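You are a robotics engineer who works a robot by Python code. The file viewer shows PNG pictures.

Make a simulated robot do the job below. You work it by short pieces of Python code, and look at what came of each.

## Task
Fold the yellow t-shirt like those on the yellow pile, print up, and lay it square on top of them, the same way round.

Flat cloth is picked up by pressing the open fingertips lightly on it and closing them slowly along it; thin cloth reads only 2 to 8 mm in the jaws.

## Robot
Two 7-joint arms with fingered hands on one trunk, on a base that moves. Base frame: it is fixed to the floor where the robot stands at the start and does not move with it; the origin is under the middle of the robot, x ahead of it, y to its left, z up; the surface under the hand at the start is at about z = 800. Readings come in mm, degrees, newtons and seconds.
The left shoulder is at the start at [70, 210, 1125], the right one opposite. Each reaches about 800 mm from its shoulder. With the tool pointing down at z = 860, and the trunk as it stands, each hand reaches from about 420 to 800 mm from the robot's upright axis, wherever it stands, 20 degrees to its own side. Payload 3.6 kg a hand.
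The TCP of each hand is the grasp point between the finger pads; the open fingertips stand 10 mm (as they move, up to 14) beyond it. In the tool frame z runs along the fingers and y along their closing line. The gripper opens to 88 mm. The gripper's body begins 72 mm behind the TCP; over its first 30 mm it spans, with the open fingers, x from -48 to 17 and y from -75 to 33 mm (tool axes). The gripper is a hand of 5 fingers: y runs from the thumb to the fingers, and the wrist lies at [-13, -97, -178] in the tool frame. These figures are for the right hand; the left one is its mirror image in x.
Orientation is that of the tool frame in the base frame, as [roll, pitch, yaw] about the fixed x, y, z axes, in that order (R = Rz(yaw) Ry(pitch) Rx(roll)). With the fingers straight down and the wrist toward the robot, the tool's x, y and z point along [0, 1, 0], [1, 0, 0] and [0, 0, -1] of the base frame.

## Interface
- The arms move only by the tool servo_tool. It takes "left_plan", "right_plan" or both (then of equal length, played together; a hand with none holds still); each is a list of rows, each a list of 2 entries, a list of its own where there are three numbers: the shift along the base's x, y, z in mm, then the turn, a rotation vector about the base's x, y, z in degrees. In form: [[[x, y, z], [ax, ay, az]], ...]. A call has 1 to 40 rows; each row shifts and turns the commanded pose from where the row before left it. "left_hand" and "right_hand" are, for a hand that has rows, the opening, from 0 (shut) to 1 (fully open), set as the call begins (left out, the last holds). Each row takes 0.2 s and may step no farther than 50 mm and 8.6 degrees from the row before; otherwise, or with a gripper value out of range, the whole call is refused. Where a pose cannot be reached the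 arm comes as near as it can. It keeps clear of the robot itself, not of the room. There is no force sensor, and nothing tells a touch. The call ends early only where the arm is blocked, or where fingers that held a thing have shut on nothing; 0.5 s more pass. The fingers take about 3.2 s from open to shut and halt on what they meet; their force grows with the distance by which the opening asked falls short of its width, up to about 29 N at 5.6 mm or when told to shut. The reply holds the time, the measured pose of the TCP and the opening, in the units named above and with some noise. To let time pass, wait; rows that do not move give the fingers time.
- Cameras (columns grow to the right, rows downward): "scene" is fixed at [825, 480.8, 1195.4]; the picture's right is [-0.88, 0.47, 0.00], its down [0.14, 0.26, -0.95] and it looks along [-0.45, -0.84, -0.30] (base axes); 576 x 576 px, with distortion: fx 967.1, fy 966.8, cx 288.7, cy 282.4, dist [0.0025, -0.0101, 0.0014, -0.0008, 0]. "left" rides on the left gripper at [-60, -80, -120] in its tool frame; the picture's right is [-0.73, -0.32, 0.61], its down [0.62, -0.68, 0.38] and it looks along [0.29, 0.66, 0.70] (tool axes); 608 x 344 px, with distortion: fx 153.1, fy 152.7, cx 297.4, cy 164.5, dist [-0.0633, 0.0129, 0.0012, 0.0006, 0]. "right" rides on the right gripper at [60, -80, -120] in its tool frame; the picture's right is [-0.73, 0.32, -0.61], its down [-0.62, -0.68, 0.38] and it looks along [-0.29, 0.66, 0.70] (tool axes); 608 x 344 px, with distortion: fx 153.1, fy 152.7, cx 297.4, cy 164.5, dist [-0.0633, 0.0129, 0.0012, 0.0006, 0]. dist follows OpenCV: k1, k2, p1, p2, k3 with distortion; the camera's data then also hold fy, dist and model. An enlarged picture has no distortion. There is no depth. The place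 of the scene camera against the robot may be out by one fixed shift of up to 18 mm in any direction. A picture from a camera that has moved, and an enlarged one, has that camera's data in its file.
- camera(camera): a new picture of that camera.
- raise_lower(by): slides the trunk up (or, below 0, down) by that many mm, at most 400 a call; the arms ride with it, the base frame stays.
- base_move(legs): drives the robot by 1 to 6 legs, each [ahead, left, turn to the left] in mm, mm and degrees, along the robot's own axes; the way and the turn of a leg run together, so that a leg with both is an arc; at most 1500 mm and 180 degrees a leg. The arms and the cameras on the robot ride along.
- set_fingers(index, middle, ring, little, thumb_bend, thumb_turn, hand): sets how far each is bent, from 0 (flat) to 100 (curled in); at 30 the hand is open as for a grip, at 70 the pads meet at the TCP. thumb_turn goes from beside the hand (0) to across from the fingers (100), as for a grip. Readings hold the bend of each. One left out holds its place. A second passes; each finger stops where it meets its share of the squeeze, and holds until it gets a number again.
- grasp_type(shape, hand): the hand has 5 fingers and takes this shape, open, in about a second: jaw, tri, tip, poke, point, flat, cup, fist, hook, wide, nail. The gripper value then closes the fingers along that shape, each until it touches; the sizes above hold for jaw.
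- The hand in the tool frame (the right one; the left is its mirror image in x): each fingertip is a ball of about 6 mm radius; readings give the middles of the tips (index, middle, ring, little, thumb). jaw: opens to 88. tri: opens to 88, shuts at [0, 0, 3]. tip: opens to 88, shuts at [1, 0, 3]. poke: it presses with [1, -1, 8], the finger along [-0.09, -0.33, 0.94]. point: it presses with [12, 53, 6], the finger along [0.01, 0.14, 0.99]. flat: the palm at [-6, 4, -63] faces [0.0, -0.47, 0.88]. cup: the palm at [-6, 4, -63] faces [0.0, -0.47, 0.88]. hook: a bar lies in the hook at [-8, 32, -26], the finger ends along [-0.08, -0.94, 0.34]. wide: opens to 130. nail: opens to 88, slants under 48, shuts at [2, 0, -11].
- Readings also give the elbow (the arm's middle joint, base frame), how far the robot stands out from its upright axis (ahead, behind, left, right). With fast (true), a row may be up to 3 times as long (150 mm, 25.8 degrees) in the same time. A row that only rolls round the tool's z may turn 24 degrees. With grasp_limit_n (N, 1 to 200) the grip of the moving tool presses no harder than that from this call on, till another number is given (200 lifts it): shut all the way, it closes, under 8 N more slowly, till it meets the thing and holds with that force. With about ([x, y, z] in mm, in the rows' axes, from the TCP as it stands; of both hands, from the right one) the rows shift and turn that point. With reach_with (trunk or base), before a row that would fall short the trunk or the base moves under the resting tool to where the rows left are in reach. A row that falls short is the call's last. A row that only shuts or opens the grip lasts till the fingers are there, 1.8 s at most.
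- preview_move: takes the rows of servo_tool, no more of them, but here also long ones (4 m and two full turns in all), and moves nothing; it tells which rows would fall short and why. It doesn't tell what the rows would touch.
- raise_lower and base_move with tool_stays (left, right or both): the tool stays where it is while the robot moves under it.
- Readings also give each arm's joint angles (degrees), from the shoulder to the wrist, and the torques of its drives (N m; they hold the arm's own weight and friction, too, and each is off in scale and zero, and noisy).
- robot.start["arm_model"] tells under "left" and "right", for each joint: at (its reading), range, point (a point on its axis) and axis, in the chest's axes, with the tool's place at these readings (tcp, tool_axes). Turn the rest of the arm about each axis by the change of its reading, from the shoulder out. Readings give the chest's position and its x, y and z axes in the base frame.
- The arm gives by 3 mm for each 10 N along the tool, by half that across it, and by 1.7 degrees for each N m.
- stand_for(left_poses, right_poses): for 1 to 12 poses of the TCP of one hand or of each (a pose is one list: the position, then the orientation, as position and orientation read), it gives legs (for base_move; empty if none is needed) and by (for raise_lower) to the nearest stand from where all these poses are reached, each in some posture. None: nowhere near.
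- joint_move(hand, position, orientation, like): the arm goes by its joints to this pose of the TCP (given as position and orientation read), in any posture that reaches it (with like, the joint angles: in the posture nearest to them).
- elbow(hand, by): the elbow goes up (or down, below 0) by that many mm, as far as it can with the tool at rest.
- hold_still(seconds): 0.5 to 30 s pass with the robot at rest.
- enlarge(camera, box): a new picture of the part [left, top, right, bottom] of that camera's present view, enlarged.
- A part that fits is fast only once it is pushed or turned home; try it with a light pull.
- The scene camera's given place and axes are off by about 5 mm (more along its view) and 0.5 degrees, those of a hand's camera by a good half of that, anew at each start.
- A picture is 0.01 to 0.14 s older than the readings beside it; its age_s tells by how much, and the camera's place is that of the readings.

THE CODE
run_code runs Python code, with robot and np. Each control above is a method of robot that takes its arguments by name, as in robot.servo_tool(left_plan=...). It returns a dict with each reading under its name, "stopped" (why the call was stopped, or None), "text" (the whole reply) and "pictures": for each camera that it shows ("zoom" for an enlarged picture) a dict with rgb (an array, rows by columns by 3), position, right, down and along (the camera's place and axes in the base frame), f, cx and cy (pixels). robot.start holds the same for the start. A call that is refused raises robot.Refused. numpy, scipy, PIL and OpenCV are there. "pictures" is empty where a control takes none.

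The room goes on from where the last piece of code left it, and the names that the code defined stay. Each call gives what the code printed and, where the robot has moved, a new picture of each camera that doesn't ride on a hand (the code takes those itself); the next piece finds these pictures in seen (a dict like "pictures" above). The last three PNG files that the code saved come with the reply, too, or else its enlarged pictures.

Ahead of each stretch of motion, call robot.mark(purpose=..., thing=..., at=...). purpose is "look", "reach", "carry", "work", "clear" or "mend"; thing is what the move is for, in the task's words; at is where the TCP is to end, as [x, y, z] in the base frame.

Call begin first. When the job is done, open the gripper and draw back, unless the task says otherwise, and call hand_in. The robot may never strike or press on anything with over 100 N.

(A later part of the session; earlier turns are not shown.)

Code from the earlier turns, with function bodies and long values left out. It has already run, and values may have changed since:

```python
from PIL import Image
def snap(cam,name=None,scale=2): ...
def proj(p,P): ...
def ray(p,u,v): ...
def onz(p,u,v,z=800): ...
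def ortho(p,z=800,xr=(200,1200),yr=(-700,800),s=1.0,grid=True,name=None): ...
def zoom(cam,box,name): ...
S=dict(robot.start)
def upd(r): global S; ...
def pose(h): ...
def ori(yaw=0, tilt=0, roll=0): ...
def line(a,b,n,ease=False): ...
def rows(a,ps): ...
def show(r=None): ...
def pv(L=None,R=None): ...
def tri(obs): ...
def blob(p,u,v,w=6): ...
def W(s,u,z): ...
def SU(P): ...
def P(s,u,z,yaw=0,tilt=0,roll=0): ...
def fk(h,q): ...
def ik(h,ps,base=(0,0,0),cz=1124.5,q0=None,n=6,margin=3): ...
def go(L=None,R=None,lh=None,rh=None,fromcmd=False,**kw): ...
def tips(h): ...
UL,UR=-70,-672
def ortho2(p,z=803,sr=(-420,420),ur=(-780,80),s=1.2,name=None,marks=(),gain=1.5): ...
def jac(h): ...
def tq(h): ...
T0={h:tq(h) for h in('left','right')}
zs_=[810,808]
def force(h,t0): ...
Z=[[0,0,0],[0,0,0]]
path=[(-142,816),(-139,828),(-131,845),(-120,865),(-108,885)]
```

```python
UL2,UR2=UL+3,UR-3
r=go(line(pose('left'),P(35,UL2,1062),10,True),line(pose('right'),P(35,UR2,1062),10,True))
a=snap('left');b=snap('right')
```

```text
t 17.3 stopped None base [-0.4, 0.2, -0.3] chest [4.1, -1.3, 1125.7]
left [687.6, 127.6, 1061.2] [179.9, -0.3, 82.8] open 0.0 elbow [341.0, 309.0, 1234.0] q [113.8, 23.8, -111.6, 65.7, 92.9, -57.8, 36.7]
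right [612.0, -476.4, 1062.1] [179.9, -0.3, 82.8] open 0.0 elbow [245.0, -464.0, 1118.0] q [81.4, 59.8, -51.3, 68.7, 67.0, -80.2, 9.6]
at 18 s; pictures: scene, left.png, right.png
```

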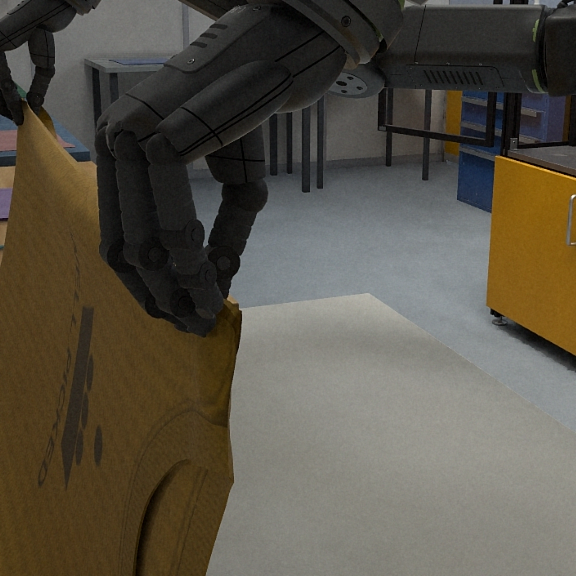

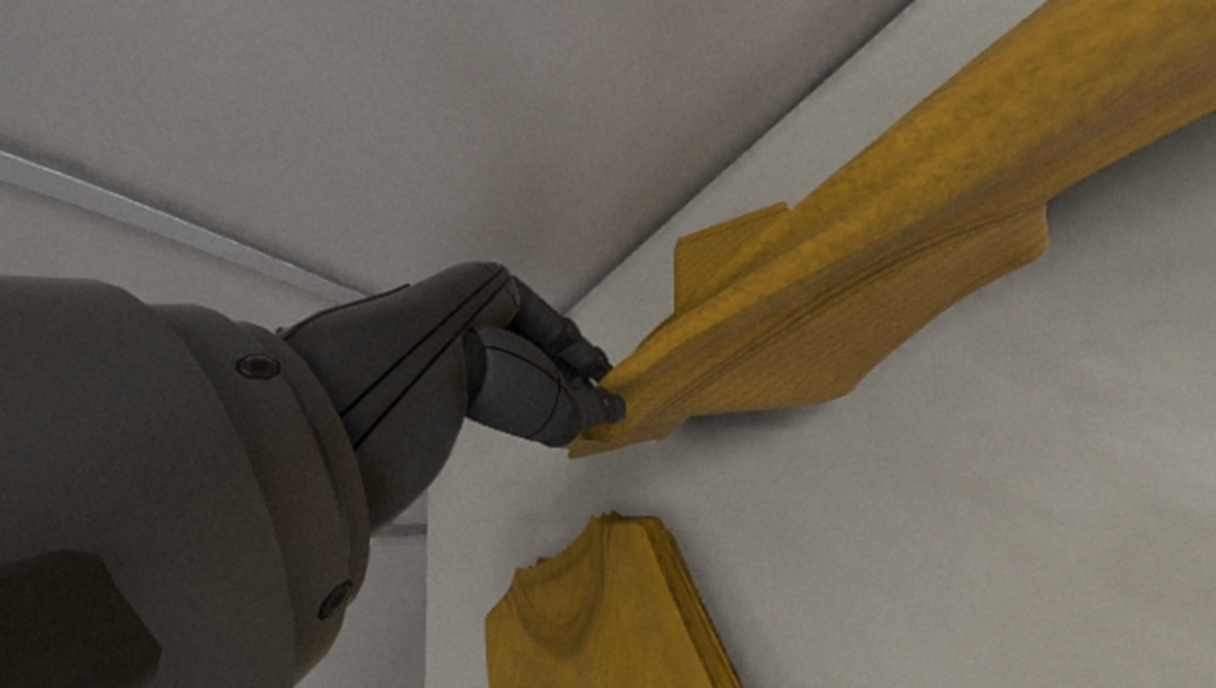

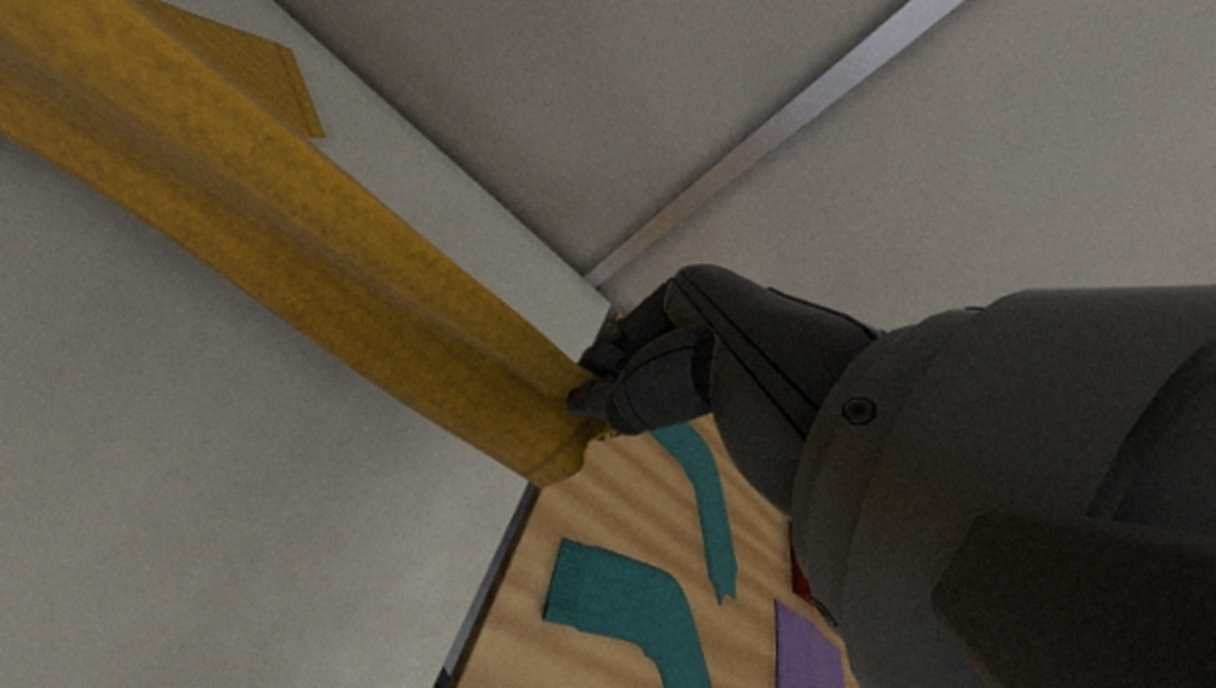

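```python
pl5,pr5=a,b
for z in (800,815,830): print(z,SU(onz(a,424,197,z)),SU(onz(a,523,125,z)),SU(onz(a,522,102,z+110)))
print('far sleeve',SU(onz(a,339,120,802)),SU(onz(a,392,101,802)),SU(onz(b,146,24,802)),SU(onz(b,163,68,802)))
for z in (940,960,980): print('hem corner',SU(onz(b,270,244,z)))
z=zoom('left',[340,140,480,230],'z1.png')
z=zoom('left',[230,245,380,344],'z2.png')
```

```text
800 [  21.8 -182.2  800. ] [  37.2 -379.1  800. ] [  36.5 -331.8  910. ]
815 [  19.1 -180.   815. ] [  33.9 -369.1  815. ] [  31.9 -320.4  925. ]
830 [  16.5 -177.9  830. ] [  30.7 -359.2  830. ] [  27.4 -309.1  940. ]
far sleeve [ 343.9 -171.3  802. ] [ 261.5 -306.4  802. ] [ 350.2 -169.6  802. ] [ 265.6 -304.2  802. ]
hem corner [  12.9 -730.8  940. ]
hem corner [   8.1 -721.3  960. ]
hem corner [   3.4 -711.8  980. ]
at 18 s; pictures: z1.png, z2.png
```

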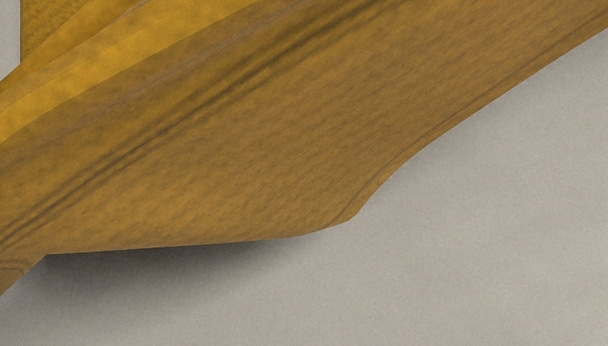

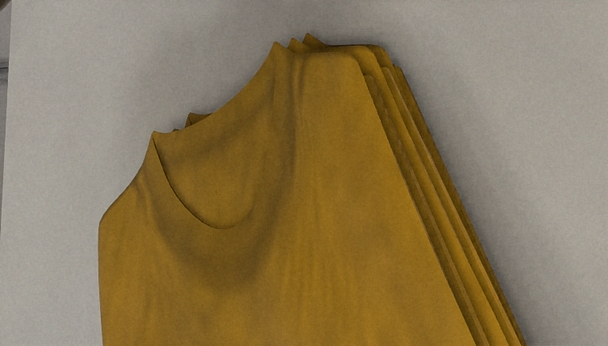

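```python
from scipy.interpolate import PchipInterpolator
def curve(keys,n,ease=True):
    K=np.array(keys,float); d=np.r_[0,np.cumsum(np.linalg.norm(np.diff(K[:,:2],axis=0),axis=1))]; d/=d[-1]
    t=np.arange(1,n+1)/n
    if ease: t=0.5*t+0.5*(0.5-0.5*np.cos(np.pi*t))
    return PchipInterpolator(d,K)(t)
C=curve([(35,1062,0),(24,1036,0),(-50,955,5),(-120,888,15),(-180,838,23),(-215,822,25)],18)
L=[P(s,UL2,z,0,t) for s,z,t in C];R=[P(s,UR2,z,0,t) for s,z,t in C]
pv(L,R)
r=go(L,R)
a=snap('left');b=snap('right')
```

```text
every row is in reach
left fingertips at the last pose, as now bent (base frame): [[442.0, 152.0, 820.0], [442.0, 167.0, 821.0], [442.0, 183.0, 822.0], [438.0, 194.0, 832.0], [429.0, 159.0, 815.0]]
right fingertips at the last pose, as now bent (base frame): [[368.0, -440.0, 820.0], [367.0, -452.0, 820.0], [359.0, -467.0, 822.0], [354.0, -480.0, 831.0], [357.0, -444.0, 816.0]]
t 22.1 stopped None base [-0.4, 0.2, -0.3] chest [1.6, -0.7, 1124.9]
left [437.9, 158.9, 822.4] [155.0, 0.0, 83.0] open 0.0 elbow [244.0, 457.0, 1063.0] q [74.9, 58.0, -119.1, 136.6, -14.1, -72.8, 104.9]
right [363.6, -443.8, 822.7] [155.4, 0.3, 82.6] open 0.0 elbow [-7.0, -508.0, 1138.0] q [70.4, 109.3, -117.1, 127.8, -37.1, -30.0, 119.5]
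at 22 s; pictures: scene, left.png, right.png
```

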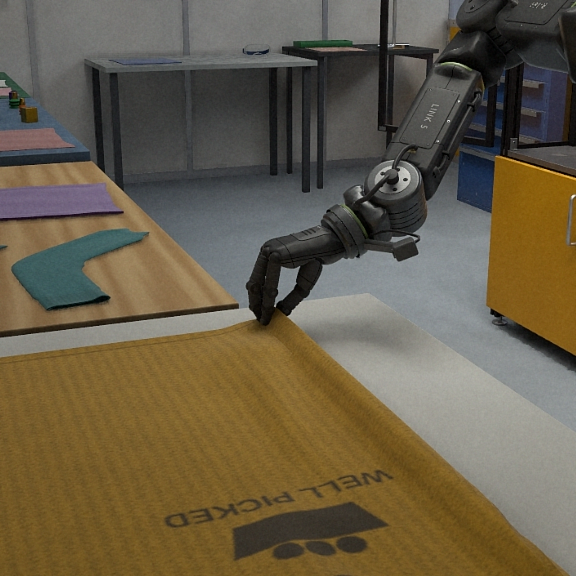

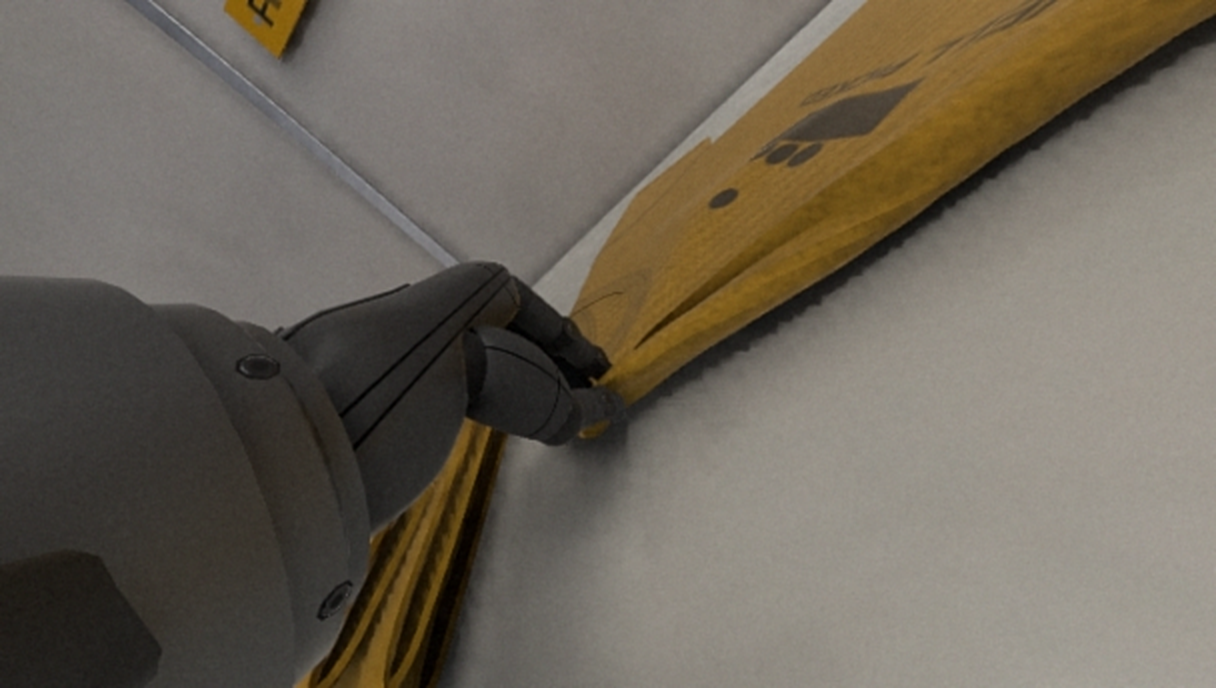

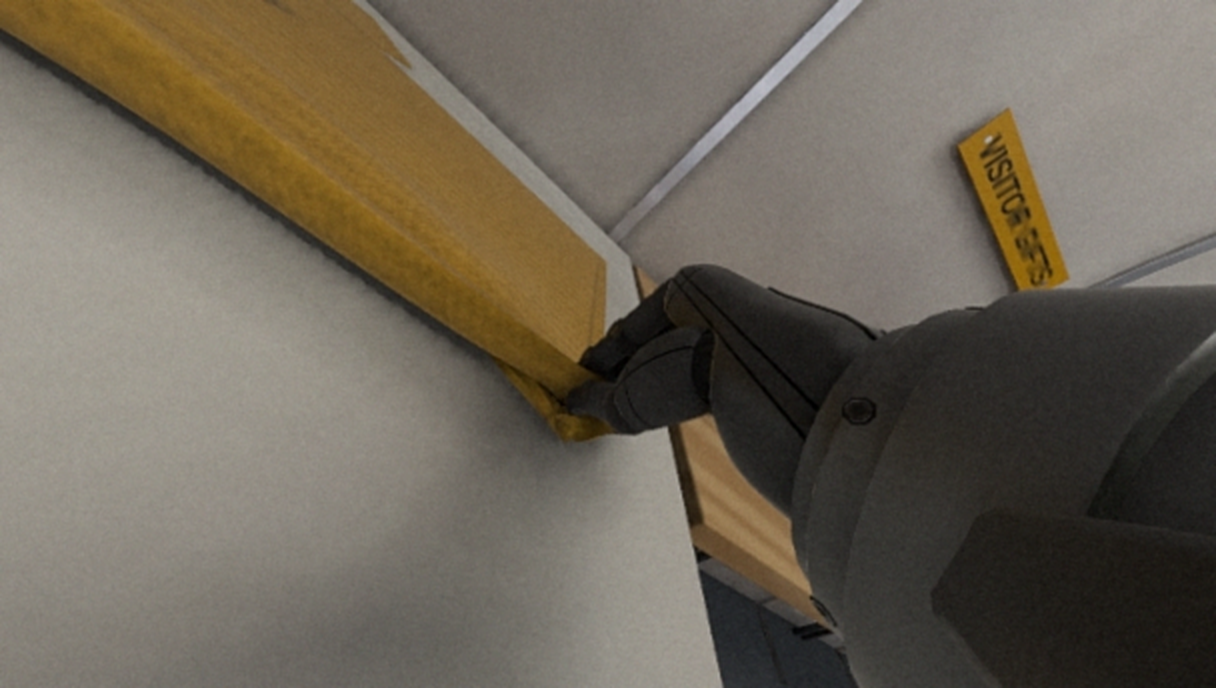

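```python
z=zoom('right',[220,150,330,240],'z1.png')
z=zoom('left',[270,150,380,240],'z2.png')
z=zoom('scene',[210,260,350,380],'z3.png')
```

```text
at 22 s; pictures: z1.png, z2.png, z3.png
```

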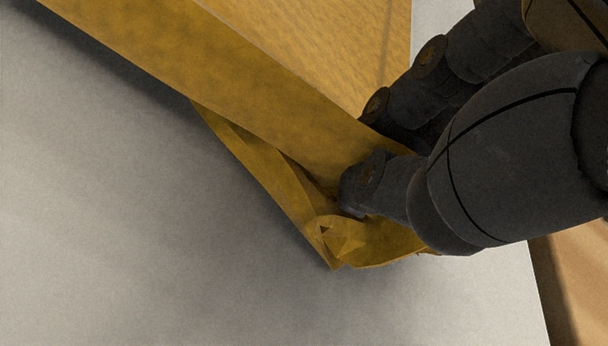

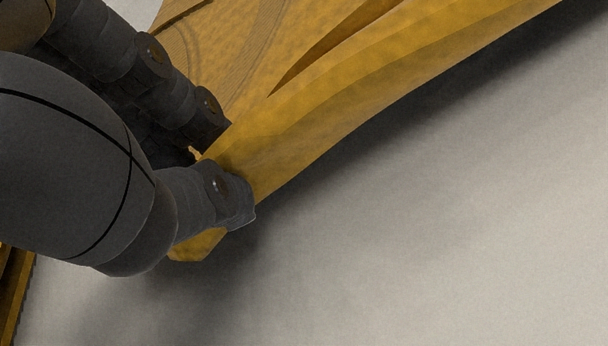

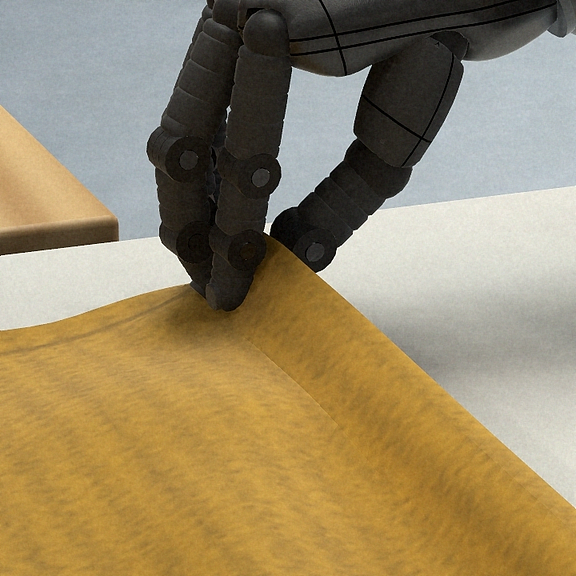

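```python
z=zoom('right',[240,170,310,230],'z1.png')
im=Image.open('z1.png'); im=Image.fromarray(np.clip(np.array(im).astype(float)*1.5,0,255).astype('u1')); im.resize((im.width*2,im.height*2),Image.LANCZOS).save('z1.png')
for uv in [(283,221),(249,180),(300,218)]:
    print(uv,[SU(onz(b,*uv,zz)) for zz in (801,810)])
print([SU(t) for t in tips('right')])
ortho2(b,z=802,sr=(-300,100),ur=(-780,-400),s=2,name='or.png',marks=tips('right'));
ps2=robot.camera(camera='scene')['pictures']['scene']
z=zoom('scene',[100,290,400,480],'z3.png')
```

```text
(283, 221) [array([-233.1, -680.4,  801. ]), array([-242.8, -674.1,  810. ])]
(249, 180) [array([-212.9, -632.4,  801. ]), array([-224.5, -630.6,  810. ])]
(300, 218) [array([-214.3, -702.5,  801. ]), array([-225.8, -694.2,  810. ])]
[array([-210.6, -669. ,  820.1]), array([-209.6, -682.3,  820.9]), array([-217.2, -697.1,  822.5]), array([-220.1, -710.2,  832.1]), array([-221.7, -674.3,  816.7])]
at 22 s; pictures: z1.png, or.png, z3.png
```

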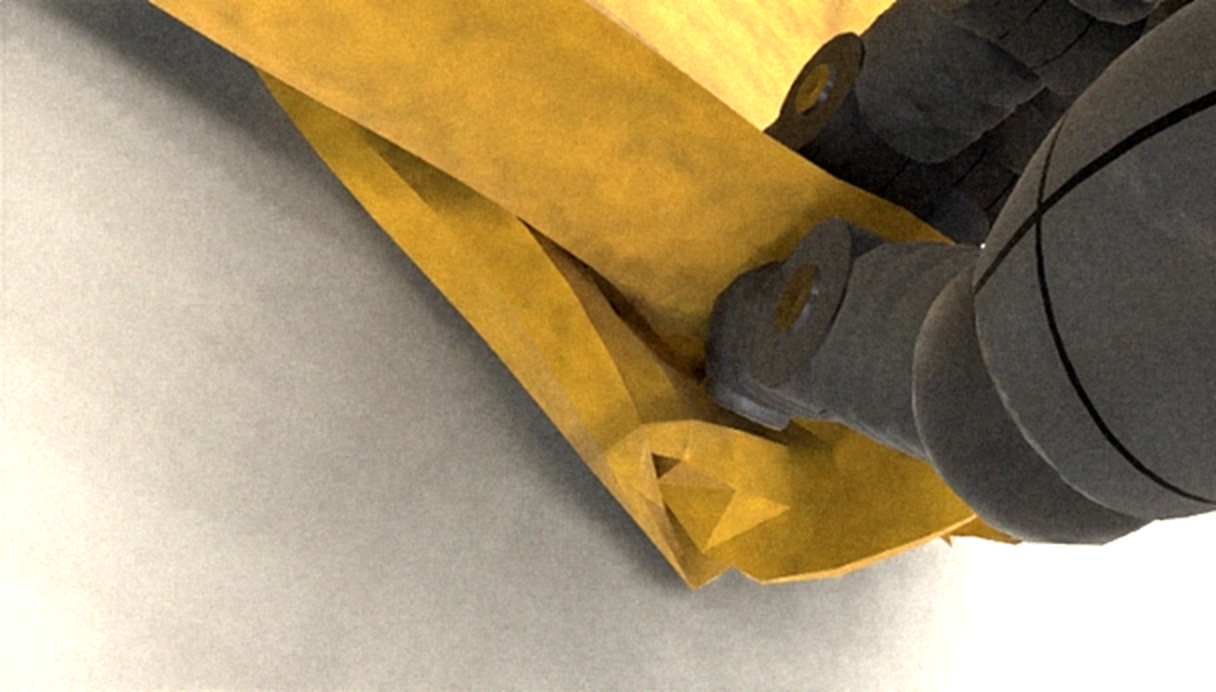

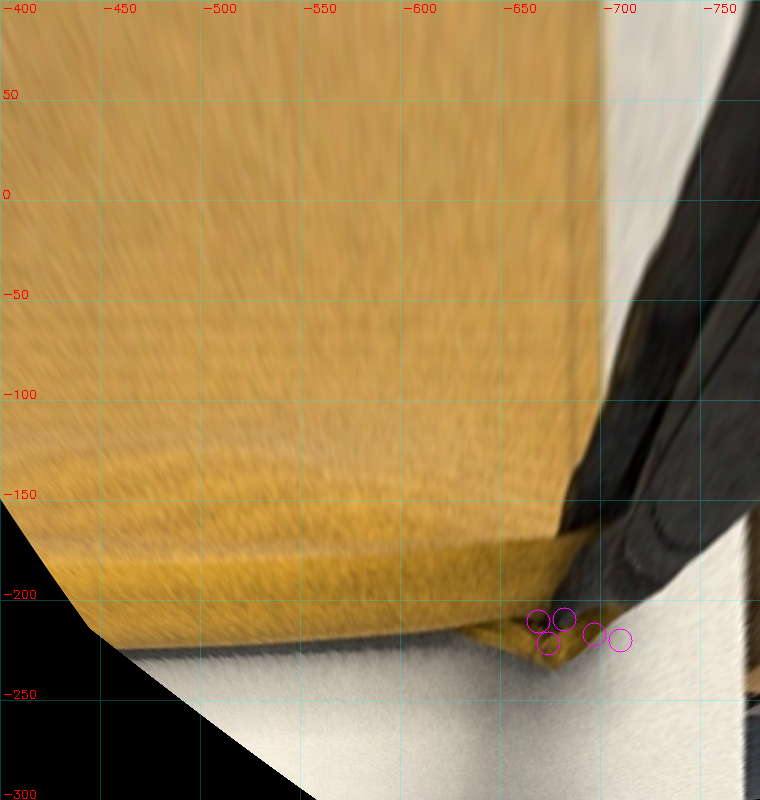

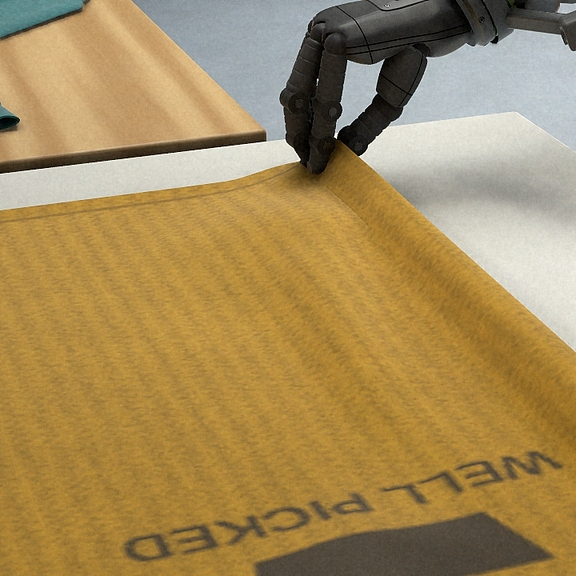

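```python
robot.mark(purpose='clear',thing='yellow t-shirt',at=W(-200,UL,920).round().tolist())
path=[(-215,823,25),(-216,824,25),(-217,825.5,25),(-218,827,25),(-219,828.5,25),(-220,830,25),(-221,832,25),(-223,837,24),(-224,850,21),(-222,872,15),(-214,898,8),(-200,920,3)]
r=go([P(s,UL2,z,0,t) for s,z,t in path],[P(s,UR2,z,0,t) for s,z,t in path],0.7,0.7)
a=snap('left');b=snap('right')
i1=ortho2(a,z=805,sr=(-330,350),ur=(-400,80),s=1.3);i2=ortho2(b,z=805,sr=(-330,350),ur=(-780,-330),s=1.3)
Image.fromarray(np.hstack([i1,i2])).save('o.png')
```

```text
t 25.3 stopped None base [-0.4, 0.2, -0.3] chest [1.2, -1.0, 1124.5]
left [453.3, 156.7, 920.5] [176.9, 0.0, 82.9] open 59.4 elbow [256.0, 454.9, 1150.0] q [100.5, 57.7, -108.7, 135.4, 46.4, -68.8, 81.6]
right [377.4, -446.8, 920.2] [176.7, -0.3, 82.9] open 62.0 elbow [64.0, -462.0, 1302.0] q [8.6, 128.8, -45.6, 129.1, 34.1, -12.8, 87.8]
at 25 s; pictures: scene, left.png, right.png, o.png
```

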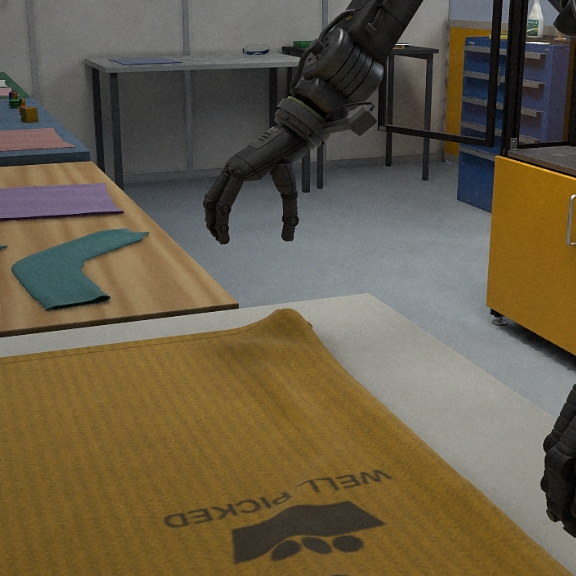

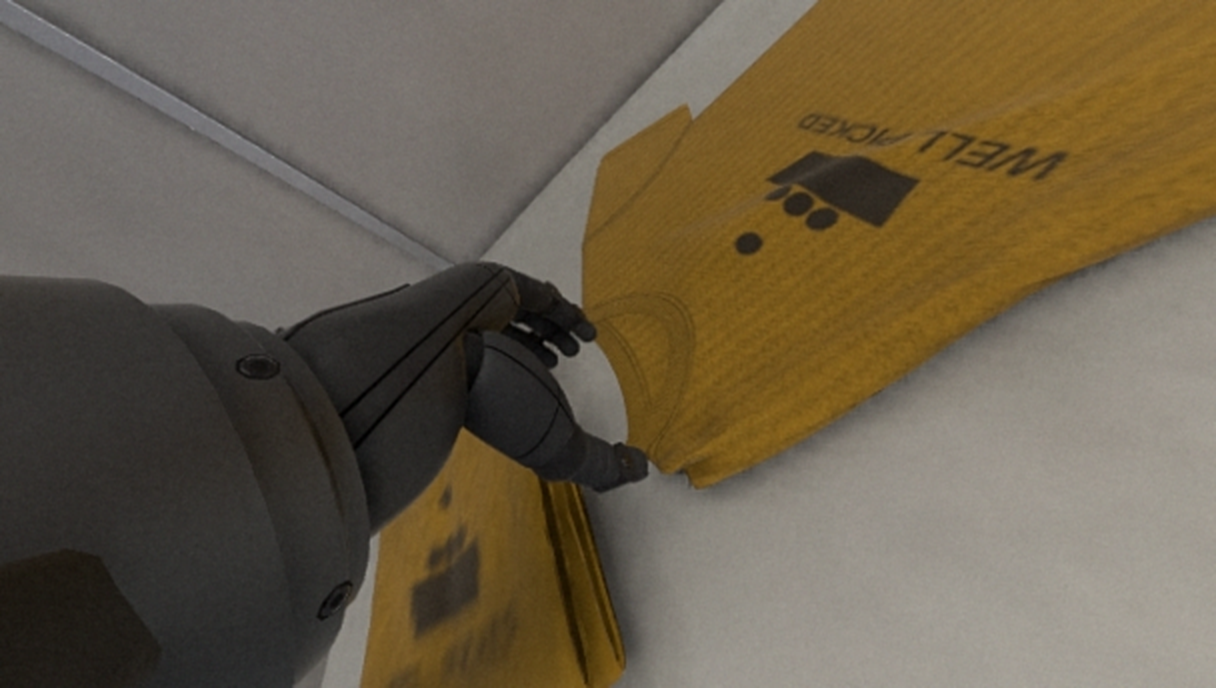

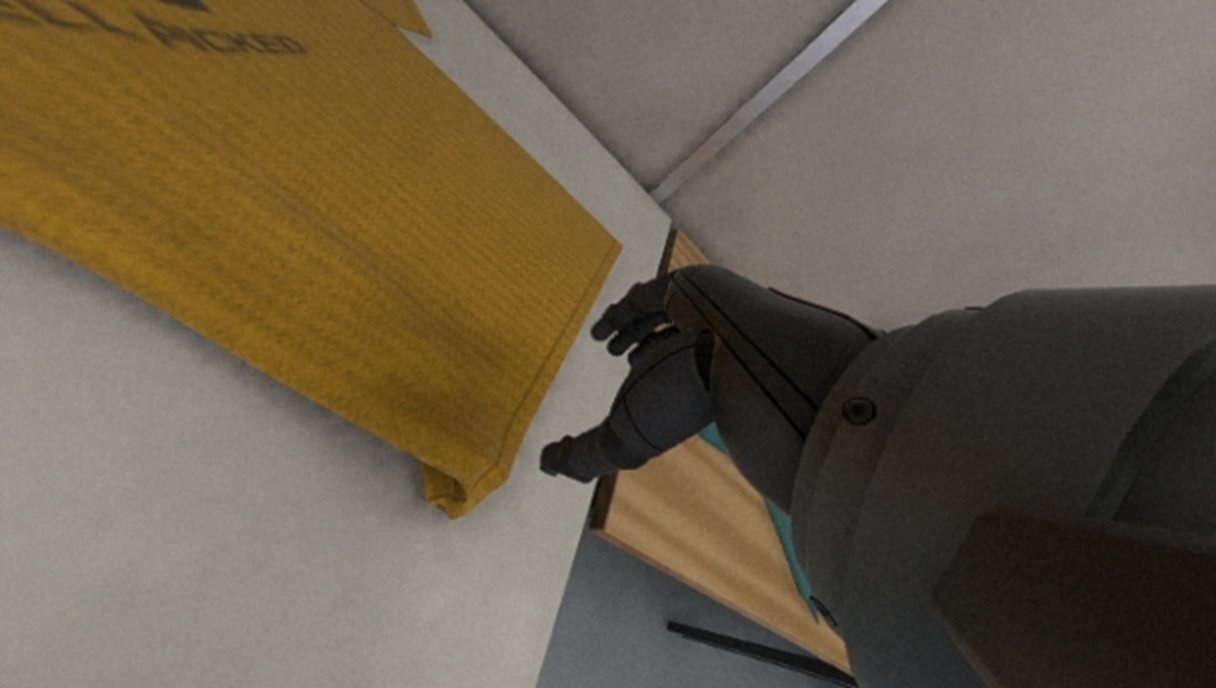

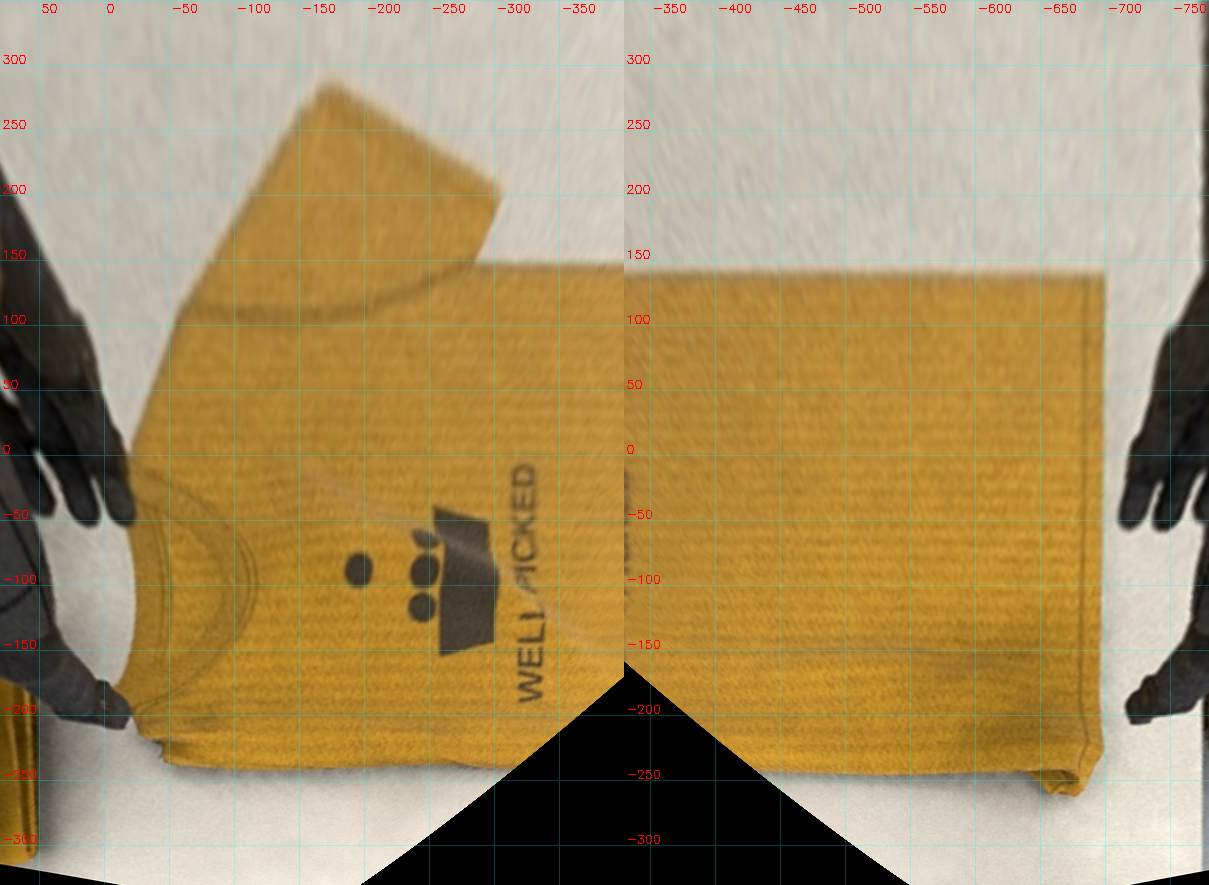

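```python
pl6,pr6=a,b
def zoom2(cam,box,name,gain=1.8,k=2):
    p=robot.enlarge(camera=cam,box=box)['pictures']['zoom']
    im=Image.fromarray(np.clip(p['rgb'].astype(float)*gain,0,255).astype('u1')); im.resize((int(im.width*k),int(im.height*k)),Image.LANCZOS).save(name); return p
zA=zoom2('right',[190,210,275,270],'z1.png')
zB=zoom2('scene',[230,280,340,370],'z2.png',1.4,1.5)
zC=zoom2('left',[305,205,385,260],'z3.png')
```

```text
at 25 s; pictures: z1.png, z2.png, z3.png
```

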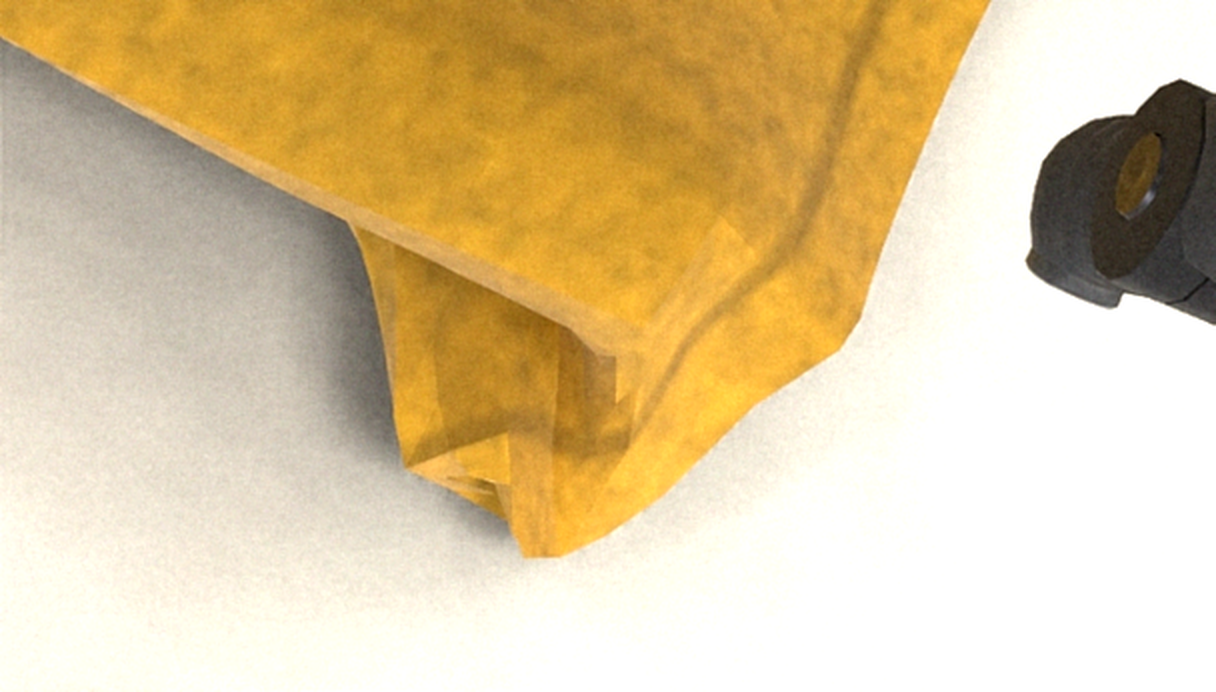

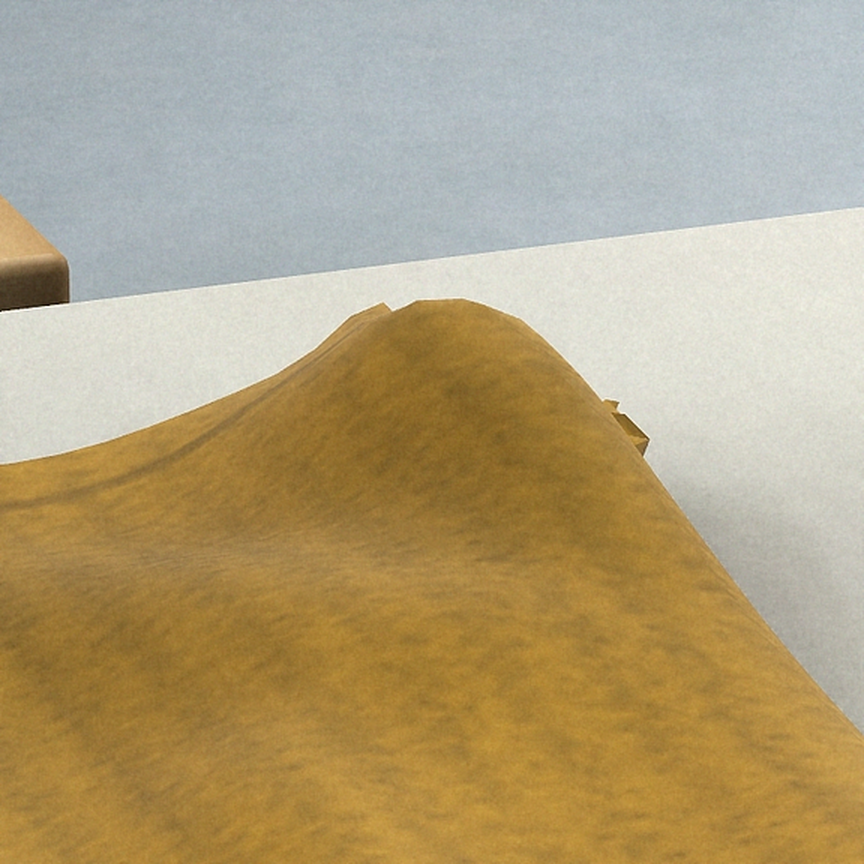

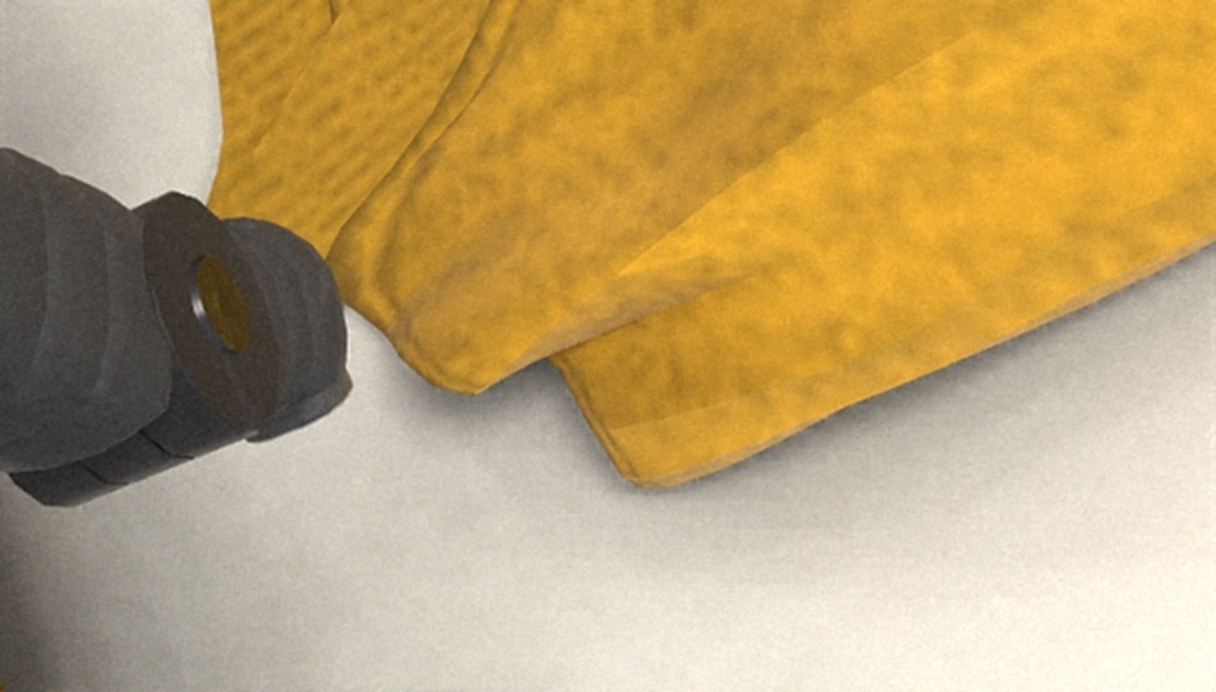

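```python
UL,UR=-64,-679
seq=[(40,808,0),(12,808,0),(-100,930,0),(-228,1050,0),(-100,935,-8),(-20,850,-18),(18,822,-20),(25,900,-10)]
pv([P(s,UL,z,0,t) for s,z,t in seq],[P(s,UR,z,0,t) for s,z,t in seq])
robot.mark(purpose='reach',thing='yellow t-shirt, far fold line',at=W(40,UL,811).round().tolist())
C=curve([(-200,920,3),(-80,905,0),(15,872,0),(40,845,0)],8)
f=np.linspace(1/8,1,8)
r=go([P(s,UL2+(UL-UL2)*k,z,0,t) for (s,z,t),k in zip(C,f)],[P(s,UR2+(UR-UR2)*k,z,0,t) for (s,z,t),k in zip(C,f)],0.62,0.62)
a=robot.camera(camera='left')['pictures']['left'];b=robot.camera(camera='right')['pictures']['right']
i1=ortho2(a,z=802,sr=(-130,330),ur=(-400,60),s=1.5,marks=tips('left'));i2=ortho2(b,z=802,sr=(-130,330),ur=(-760,-330),s=1.5,marks=tips('right'))
Image.fromarray(np.hstack([i1,i2])).save('o.png')
```

```text
every row is in reach
left fingertips at the last pose, as now bent (base frame): [[713.0, 122.0, 890.0], [715.0, 136.0, 890.0], [717.0, 150.0, 893.0], [719.0, 162.0, 903.0], [641.0, 136.0, 904.0]]
right fingertips at the last pose, as now bent (base frame): [[638.0, -478.0, 890.0], [635.0, -492.0, 890.0], [636.0, -506.0, 892.0], [635.0, -518.0, 903.0], [564.0, -474.0, 903.0]]
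t 27.5 stopped None base [-0.4, 0.2, -0.3] chest [3.9, -0.9, 1125.3]
left [692.5, 130.1, 844.1] [-180.0, 0.4, 82.8] open 52.8 elbow [360.0, 312.0, 1106.0] q [87.8, 24.5, -106.9, 64.5, 68.5, -43.6, 47.5]
right [616.1, -480.5, 844.7] [-179.8, 0.0, 83.0] open 56.0 elbow [311.0, -382.0, 1210.0] q [-64.1, 146.4, -5.5, 67.2, 35.3, 13.7, 119.3]
at 28 s; pictures: scene, o.png
```

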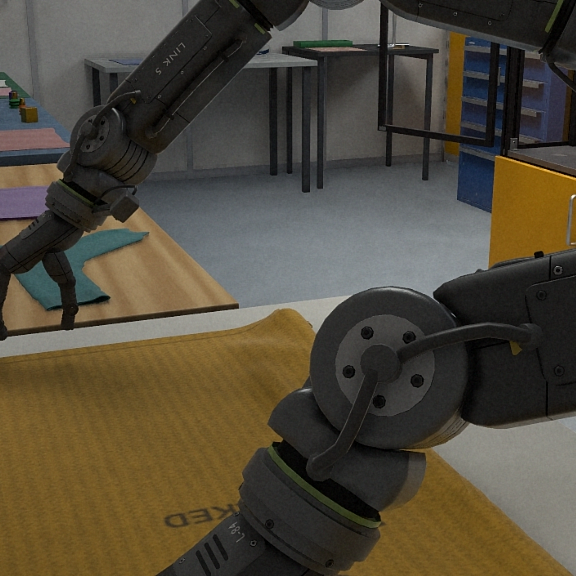

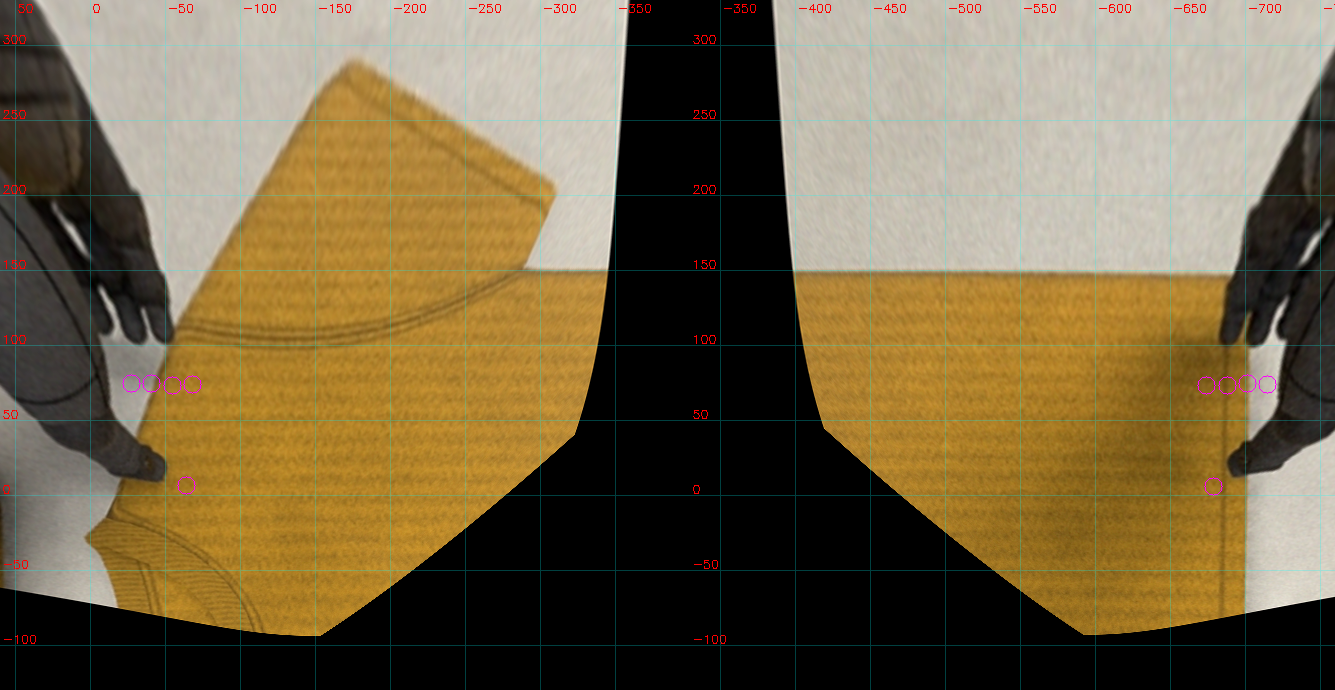

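```python
seq=[(40,808,0),(12,808,0),(5,830,0),(-40,880,0),(-100,930,0),(-170,1000,0),(-228,1050,0),(-170,995,-4),(-100,930,-8),(-50,880,-14),(-20,850,-18),(18,822,-20),(30,830,-20),(25,900,-10)]
r=pv([P(s,UL,z,0,t) for s,z,t in seq],[P(s,UR,z,0,t) for s,z,t in seq])
for s,z,t in [(40,808,0),(-228,1050,0),(18,822,-20)]:
    print(ik('right',P(s,UR,z,0,t),q0=S['right_joint angles'],n=1,margin=0),ik('right',P(s,UR,z,0,t),q0=[60,60,-70,70,60,-50,30],n=1,margin=0))
```

```text
right hand would fall short: row 1, 7, 12, 13 (row 1: joint 1 at its end (1 is at the shoulder); short by 25.0 mm and 0.0 degrees; another posture of the arm reaches the last pose; with reach_with the robot looks for a place from which the rows are in reach)
left fingertips at the last pose, as now bent (base frame): [[709.0, 123.0, 892.0], [711.0, 137.0, 892.0], [714.0, 150.0, 895.0], [717.0, 163.0, 905.0], [644.0, 136.0, 905.0]]
right fingertips at the last pose, as now bent (base frame): [[634.0, -477.0, 890.0], [633.0, -491.0, 891.0], [632.0, -505.0, 893.0], [633.0, -519.0, 904.0], [568.0, -474.0, 902.0]]
(array([-66., 143.,   0.,  71.,  44.,   6., 106.]), np.float64(18.1), np.float64(2.3), array([ 304., -396., 1198.])) (array([ 59.,  59., -67.,  62.,  71., -43.,  12.]), np.float64(0.0), np.float64(0.0), array([ 232., -458., 1043.]))
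(array([ 21., 147., -42., 126., -40.,  22., 172.]), np.float64(1.6), np.float64(1.4), array([   0., -393., 1363.])) (array([ 55., 122., -47., 127.,  98., -54.,  24.]), np.float64(0.0), np.float64(0.0), array([ -38., -480., 1225.]))
(array([-66., 146.,   0.,  63., -11.,  27., 162.]), np.float64(19.5), np.float64(5.1), array([ 313., -383., 1202.])) (array([ 79.,  51., -91.,  45.,  92., -61.,   1.]), np.float64(0.0), np.float64(0.0), array([ 282., -428., 1082.]))
at 28 s; pictures: scene
```

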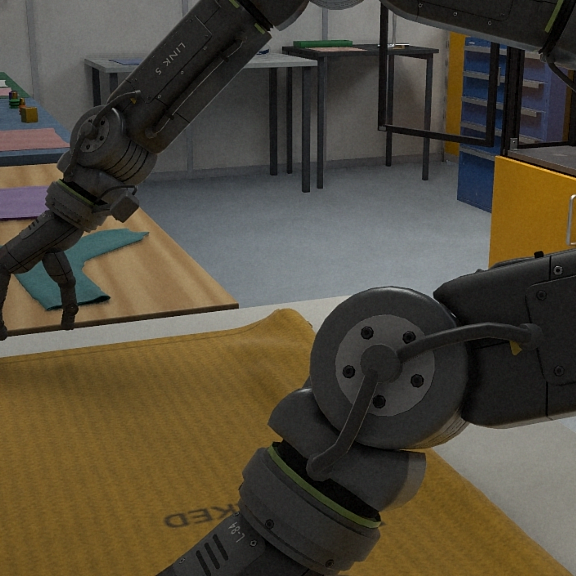

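```python
c=np.array(S['chest position'])
def jpath(h,q0,q1,n=21):
    out=[]
    for t in np.linspace(0,1,n):
        q=np.array(q0)*(1-t)+np.array(q1)*t; p,Rm,pts=fk(h,q)
        tp=p+c+(Rm@np.array(S[h+'_fingertips']).T).T
        out.append(np.r_[p+c,tp[:,2].min()-6,(pts[3]+c)])
    return np.array(out)
q0=S['right_joint angles']
for zt in (845,870,900):
  for seed in ([60,60,-70,70,60,-50,30],[95,45,-125,66,20,-25,100],[80,50,-100,66,50,-35,60]):
    q1=ik('right',P(40,UR,zt),q0=seed,n=1)
    J=jpath('right',q0,q1[0]); print(zt,q1[0],q1[1],'min tip z',J[:,3].min().round(),'range',J[:,:3].min(0).round(),J[:,:3].max(0).round())
```

```text
845 [ 67.  62. -73.  66.  73. -46.  14.] 0.0 min tip z 791.0 range [ 388. -810.  801.] [ 618. -480. 1012.]
845 [ 76.  62. -88.  66.  79. -42.  15.] 0.0 min tip z 774.0 range [ 369. -817.  784.] [ 619. -475. 1013.]
845 [ 69.  62. -77.  66.  75. -45.  14.] 0.0 min tip z 784.0 range [ 382. -812.  794.] [ 617. -478. 1011.]
870 [ 71.  63. -76.  67.  75. -48.  14.] 0.0 min tip z 801.0 range [ 385. -812.  811.] [ 616. -480. 1018.]
870 [ 82.  63. -94.  67.  81. -43.  16.] 0.0 min tip z 782.0 range [ 362. -820.  791.] [ 617. -480. 1020.]
870 [ 73.  63. -78.  67.  75. -48.  15.] 0.0 min tip z 803.0 range [ 383. -814.  813.] [ 619. -480. 1020.]
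900 [ 76.  64. -77.  69.  76. -52.  14.] 0.0 min tip z 824.0 range [ 388. -811.  834.] [ 618. -479. 1027.]
900 [ 84.  64. -90.  69.  80. -48.  15.] 0.0 min tip z 810.0 range [ 372. -817.  819.] [ 620. -476. 1027.]
900 [ 78.  64. -80.  69.  77. -51.  15.] 0.0 min tip z 821.0 range [ 385. -813.  831.] [ 620. -477. 1027.]
at 28 s; pictures: none, as the robot has not moved
```

```python
seq=[(40,808,0),(12,808,0),(5,830,0),(-40,880,0),(-100,930,0),(-170,1000,0),(-200,1025,0),(-228,1050,0),(-170,995,-4),(-100,930,-8),(-50,880,-14),(-20,850,-18),(18,822,-20),(30,830,-20),(25,900,-10)]
for dz in (40,60,90):
    print(dz); r=pv([P(s,UL,z+dz,0,t) for s,z,t in seq],[P(s,UR,z+dz,0,t) for s,z,t in seq])
```

```text
40
right hand would fall short: row 7, 8, 9, 13, 14 (row 7: joint 2, 7 at its end (1 is at the shoulder); short by 11.0 mm and 1.0 degrees; another posture of the arm reaches the last pose; with reach_with the robot looks for a place from which the rows are in reach)
left fingertips at the last pose, as now bent (base frame): [[709.0, 123.0, 932.0], [711.0, 137.0, 932.0], [714.0, 150.0, 935.0], [717.0, 163.0, 945.0], [644.0, 136.0, 945.0]]
right fingertips at the last pose, as now bent (base frame): [[634.0, -477.0, 930.0], [633.0, -491.0, 931.0], [632.0, -505.0, 933.0], [633.0, -519.0, 944.0], [568.0, -474.0, 942.0]]
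60
right hand would fall short: row 7, 8, 9, 14 (row 7: joint 2, 7 at its end (1 is at the shoulder); short by 20.0 mm and 1.0 degrees; another posture of the arm reaches the last pose; with reach_with the robot looks for a place from which the rows are in reach)
left fingertips at the last pose, as now bent (base frame): [[709.0, 123.0, 952.0], [711.0, 137.0, 952.0], [714.0, 150.0, 955.0], [717.0, 163.0, 965.0], [644.0, 136.0, 965.0]]
right fingertips at the last pose, as now bent (base frame): [[634.0, -477.0, 950.0], [633.0, -491.0, 951.0], [632.0, -505.0, 953.0], [633.0, -519.0, 964.0], [568.0, -474.0, 962.0]]
90
right hand would fall short: row 7, 8, 9 (row 7: joint 2, 7 at its end (1 is at the shoulder); short by 40.0 mm and 1.0 degrees; another posture of the arm reaches the last pose; with reach_with the robot looks for a place from which the rows are in reach)
left fingertips at the last pose, as now bent (base frame): [[709.0, 123.0, 982.0], [711.0, 137.0, 982.0], [714.0, 150.0, 985.0], [717.0, 163.0, 995.0], [644.0, 136.0, 995.0]]
right fingertips at the last pose, as now bent (base frame): [[634.0, -477.0, 980.0], [633.0, -491.0, 981.0], [632.0, -505.0, 983.0], [633.0, -519.0, 994.0], [568.0, -474.0, 992.0]]
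at 28 s; pictures: scene
```

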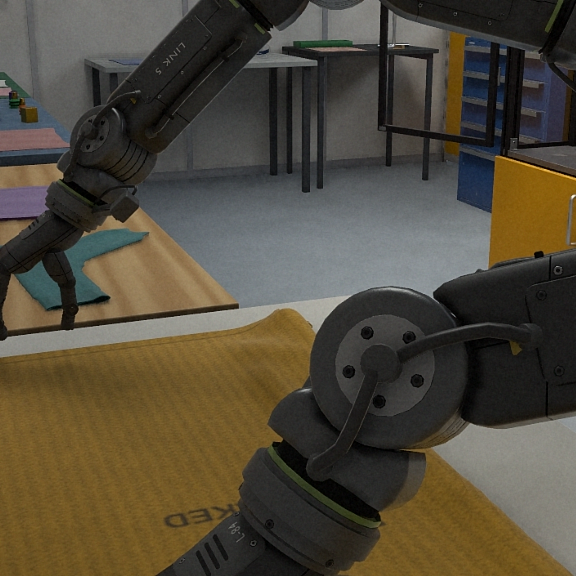

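```python
def cone(h,ps,cz=1125):
    q=ik(h,ps,n=2,q0=[60,80,-80,100,60,-40,40])[0]; _,_,pts=fk(h,q)
    sh,el,wr=pts[1],pts[3],pts[5]; d=(wr-sh)/np.linalg.norm(wr-sh); e=(el-sh)/np.linalg.norm(el-sh)
    return np.degrees(np.arccos(-d[1])).round(),np.degrees(np.arccos(d@e)).round(),q
for s in (-80,-110,-140,-170):
    for z in (850,900): print(s,z,cone('right',P(s,UR,z)))
for s in (-60,-120):
  for seed in ([20,85,-30,95,60,-35,40],[60,80,-80,100,60,-40,40]):
    q1=ik('right',P(s,UR,920),q0=seed,n=1)
    J=jpath('right',q0,q1[0]); print(s,q1[0],q1[1],'min tip z',J[:,3].min().round(),'range',J[:,:3].min(0).round(),J[:,:3].max(0).round())
```

```text
-80 850 (np.float64(53.0), np.float64(43.0), array([ 43.,  84., -57., 100.,  64., -44.,  32.]))
-80 900 (np.float64(52.0), np.float64(44.0), array([ 53.,  87., -60., 102.,  69., -50.,  30.]))
-110 850 (np.float64(52.0), np.float64(46.0), array([ 20.,  90., -39., 107.,  62., -40.,  37.]))
-110 900 (np.float64(50.0), np.float64(47.0), array([ 25.,  94., -37., 109.,  70., -45.,  34.]))
-140 850 (np.float64(49.0), np.float64(49.0), array([ 28.,  97., -52., 113.,  60., -35.,  44.]))
-140 900 (np.float64(48.0), np.float64(50.0), array([ 33., 101., -49., 115.,  69., -40.,  38.]))
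-170 850 (np.float64(46.0), np.float64(51.0), array([ 35., 102., -62., 118.,  56., -32.,  49.]))
-170 900 (np.float64(45.0), np.float64(53.0), array([ 38., 106., -57., 121.,  67., -37.,  41.]))
-60 [ 68.  84. -71.  98.  72. -54.  27.] 0.0 min tip z 839.0 range [ 414. -739.  849.] [ 615. -472. 1015.]
-60 [ 68.  84. -71.  98.  72. -54.  27.] 0.0 min tip z 839.0 range [ 414. -739.  849.] [ 615. -472. 1015.]
-120 [ 12. 102. -26. 112.  74. -40.  36.] 0.0 min tip z 839.0 range [ 461. -595.  849.] [ 615. -457.  944.]
-120 [ 30.  97. -41. 112.  72. -46.  34.] 0.0 min tip z 839.0 range [ 451. -638.  849.] [ 615. -457.  963.]
at 28 s; pictures: none, as the robot has not moved
```

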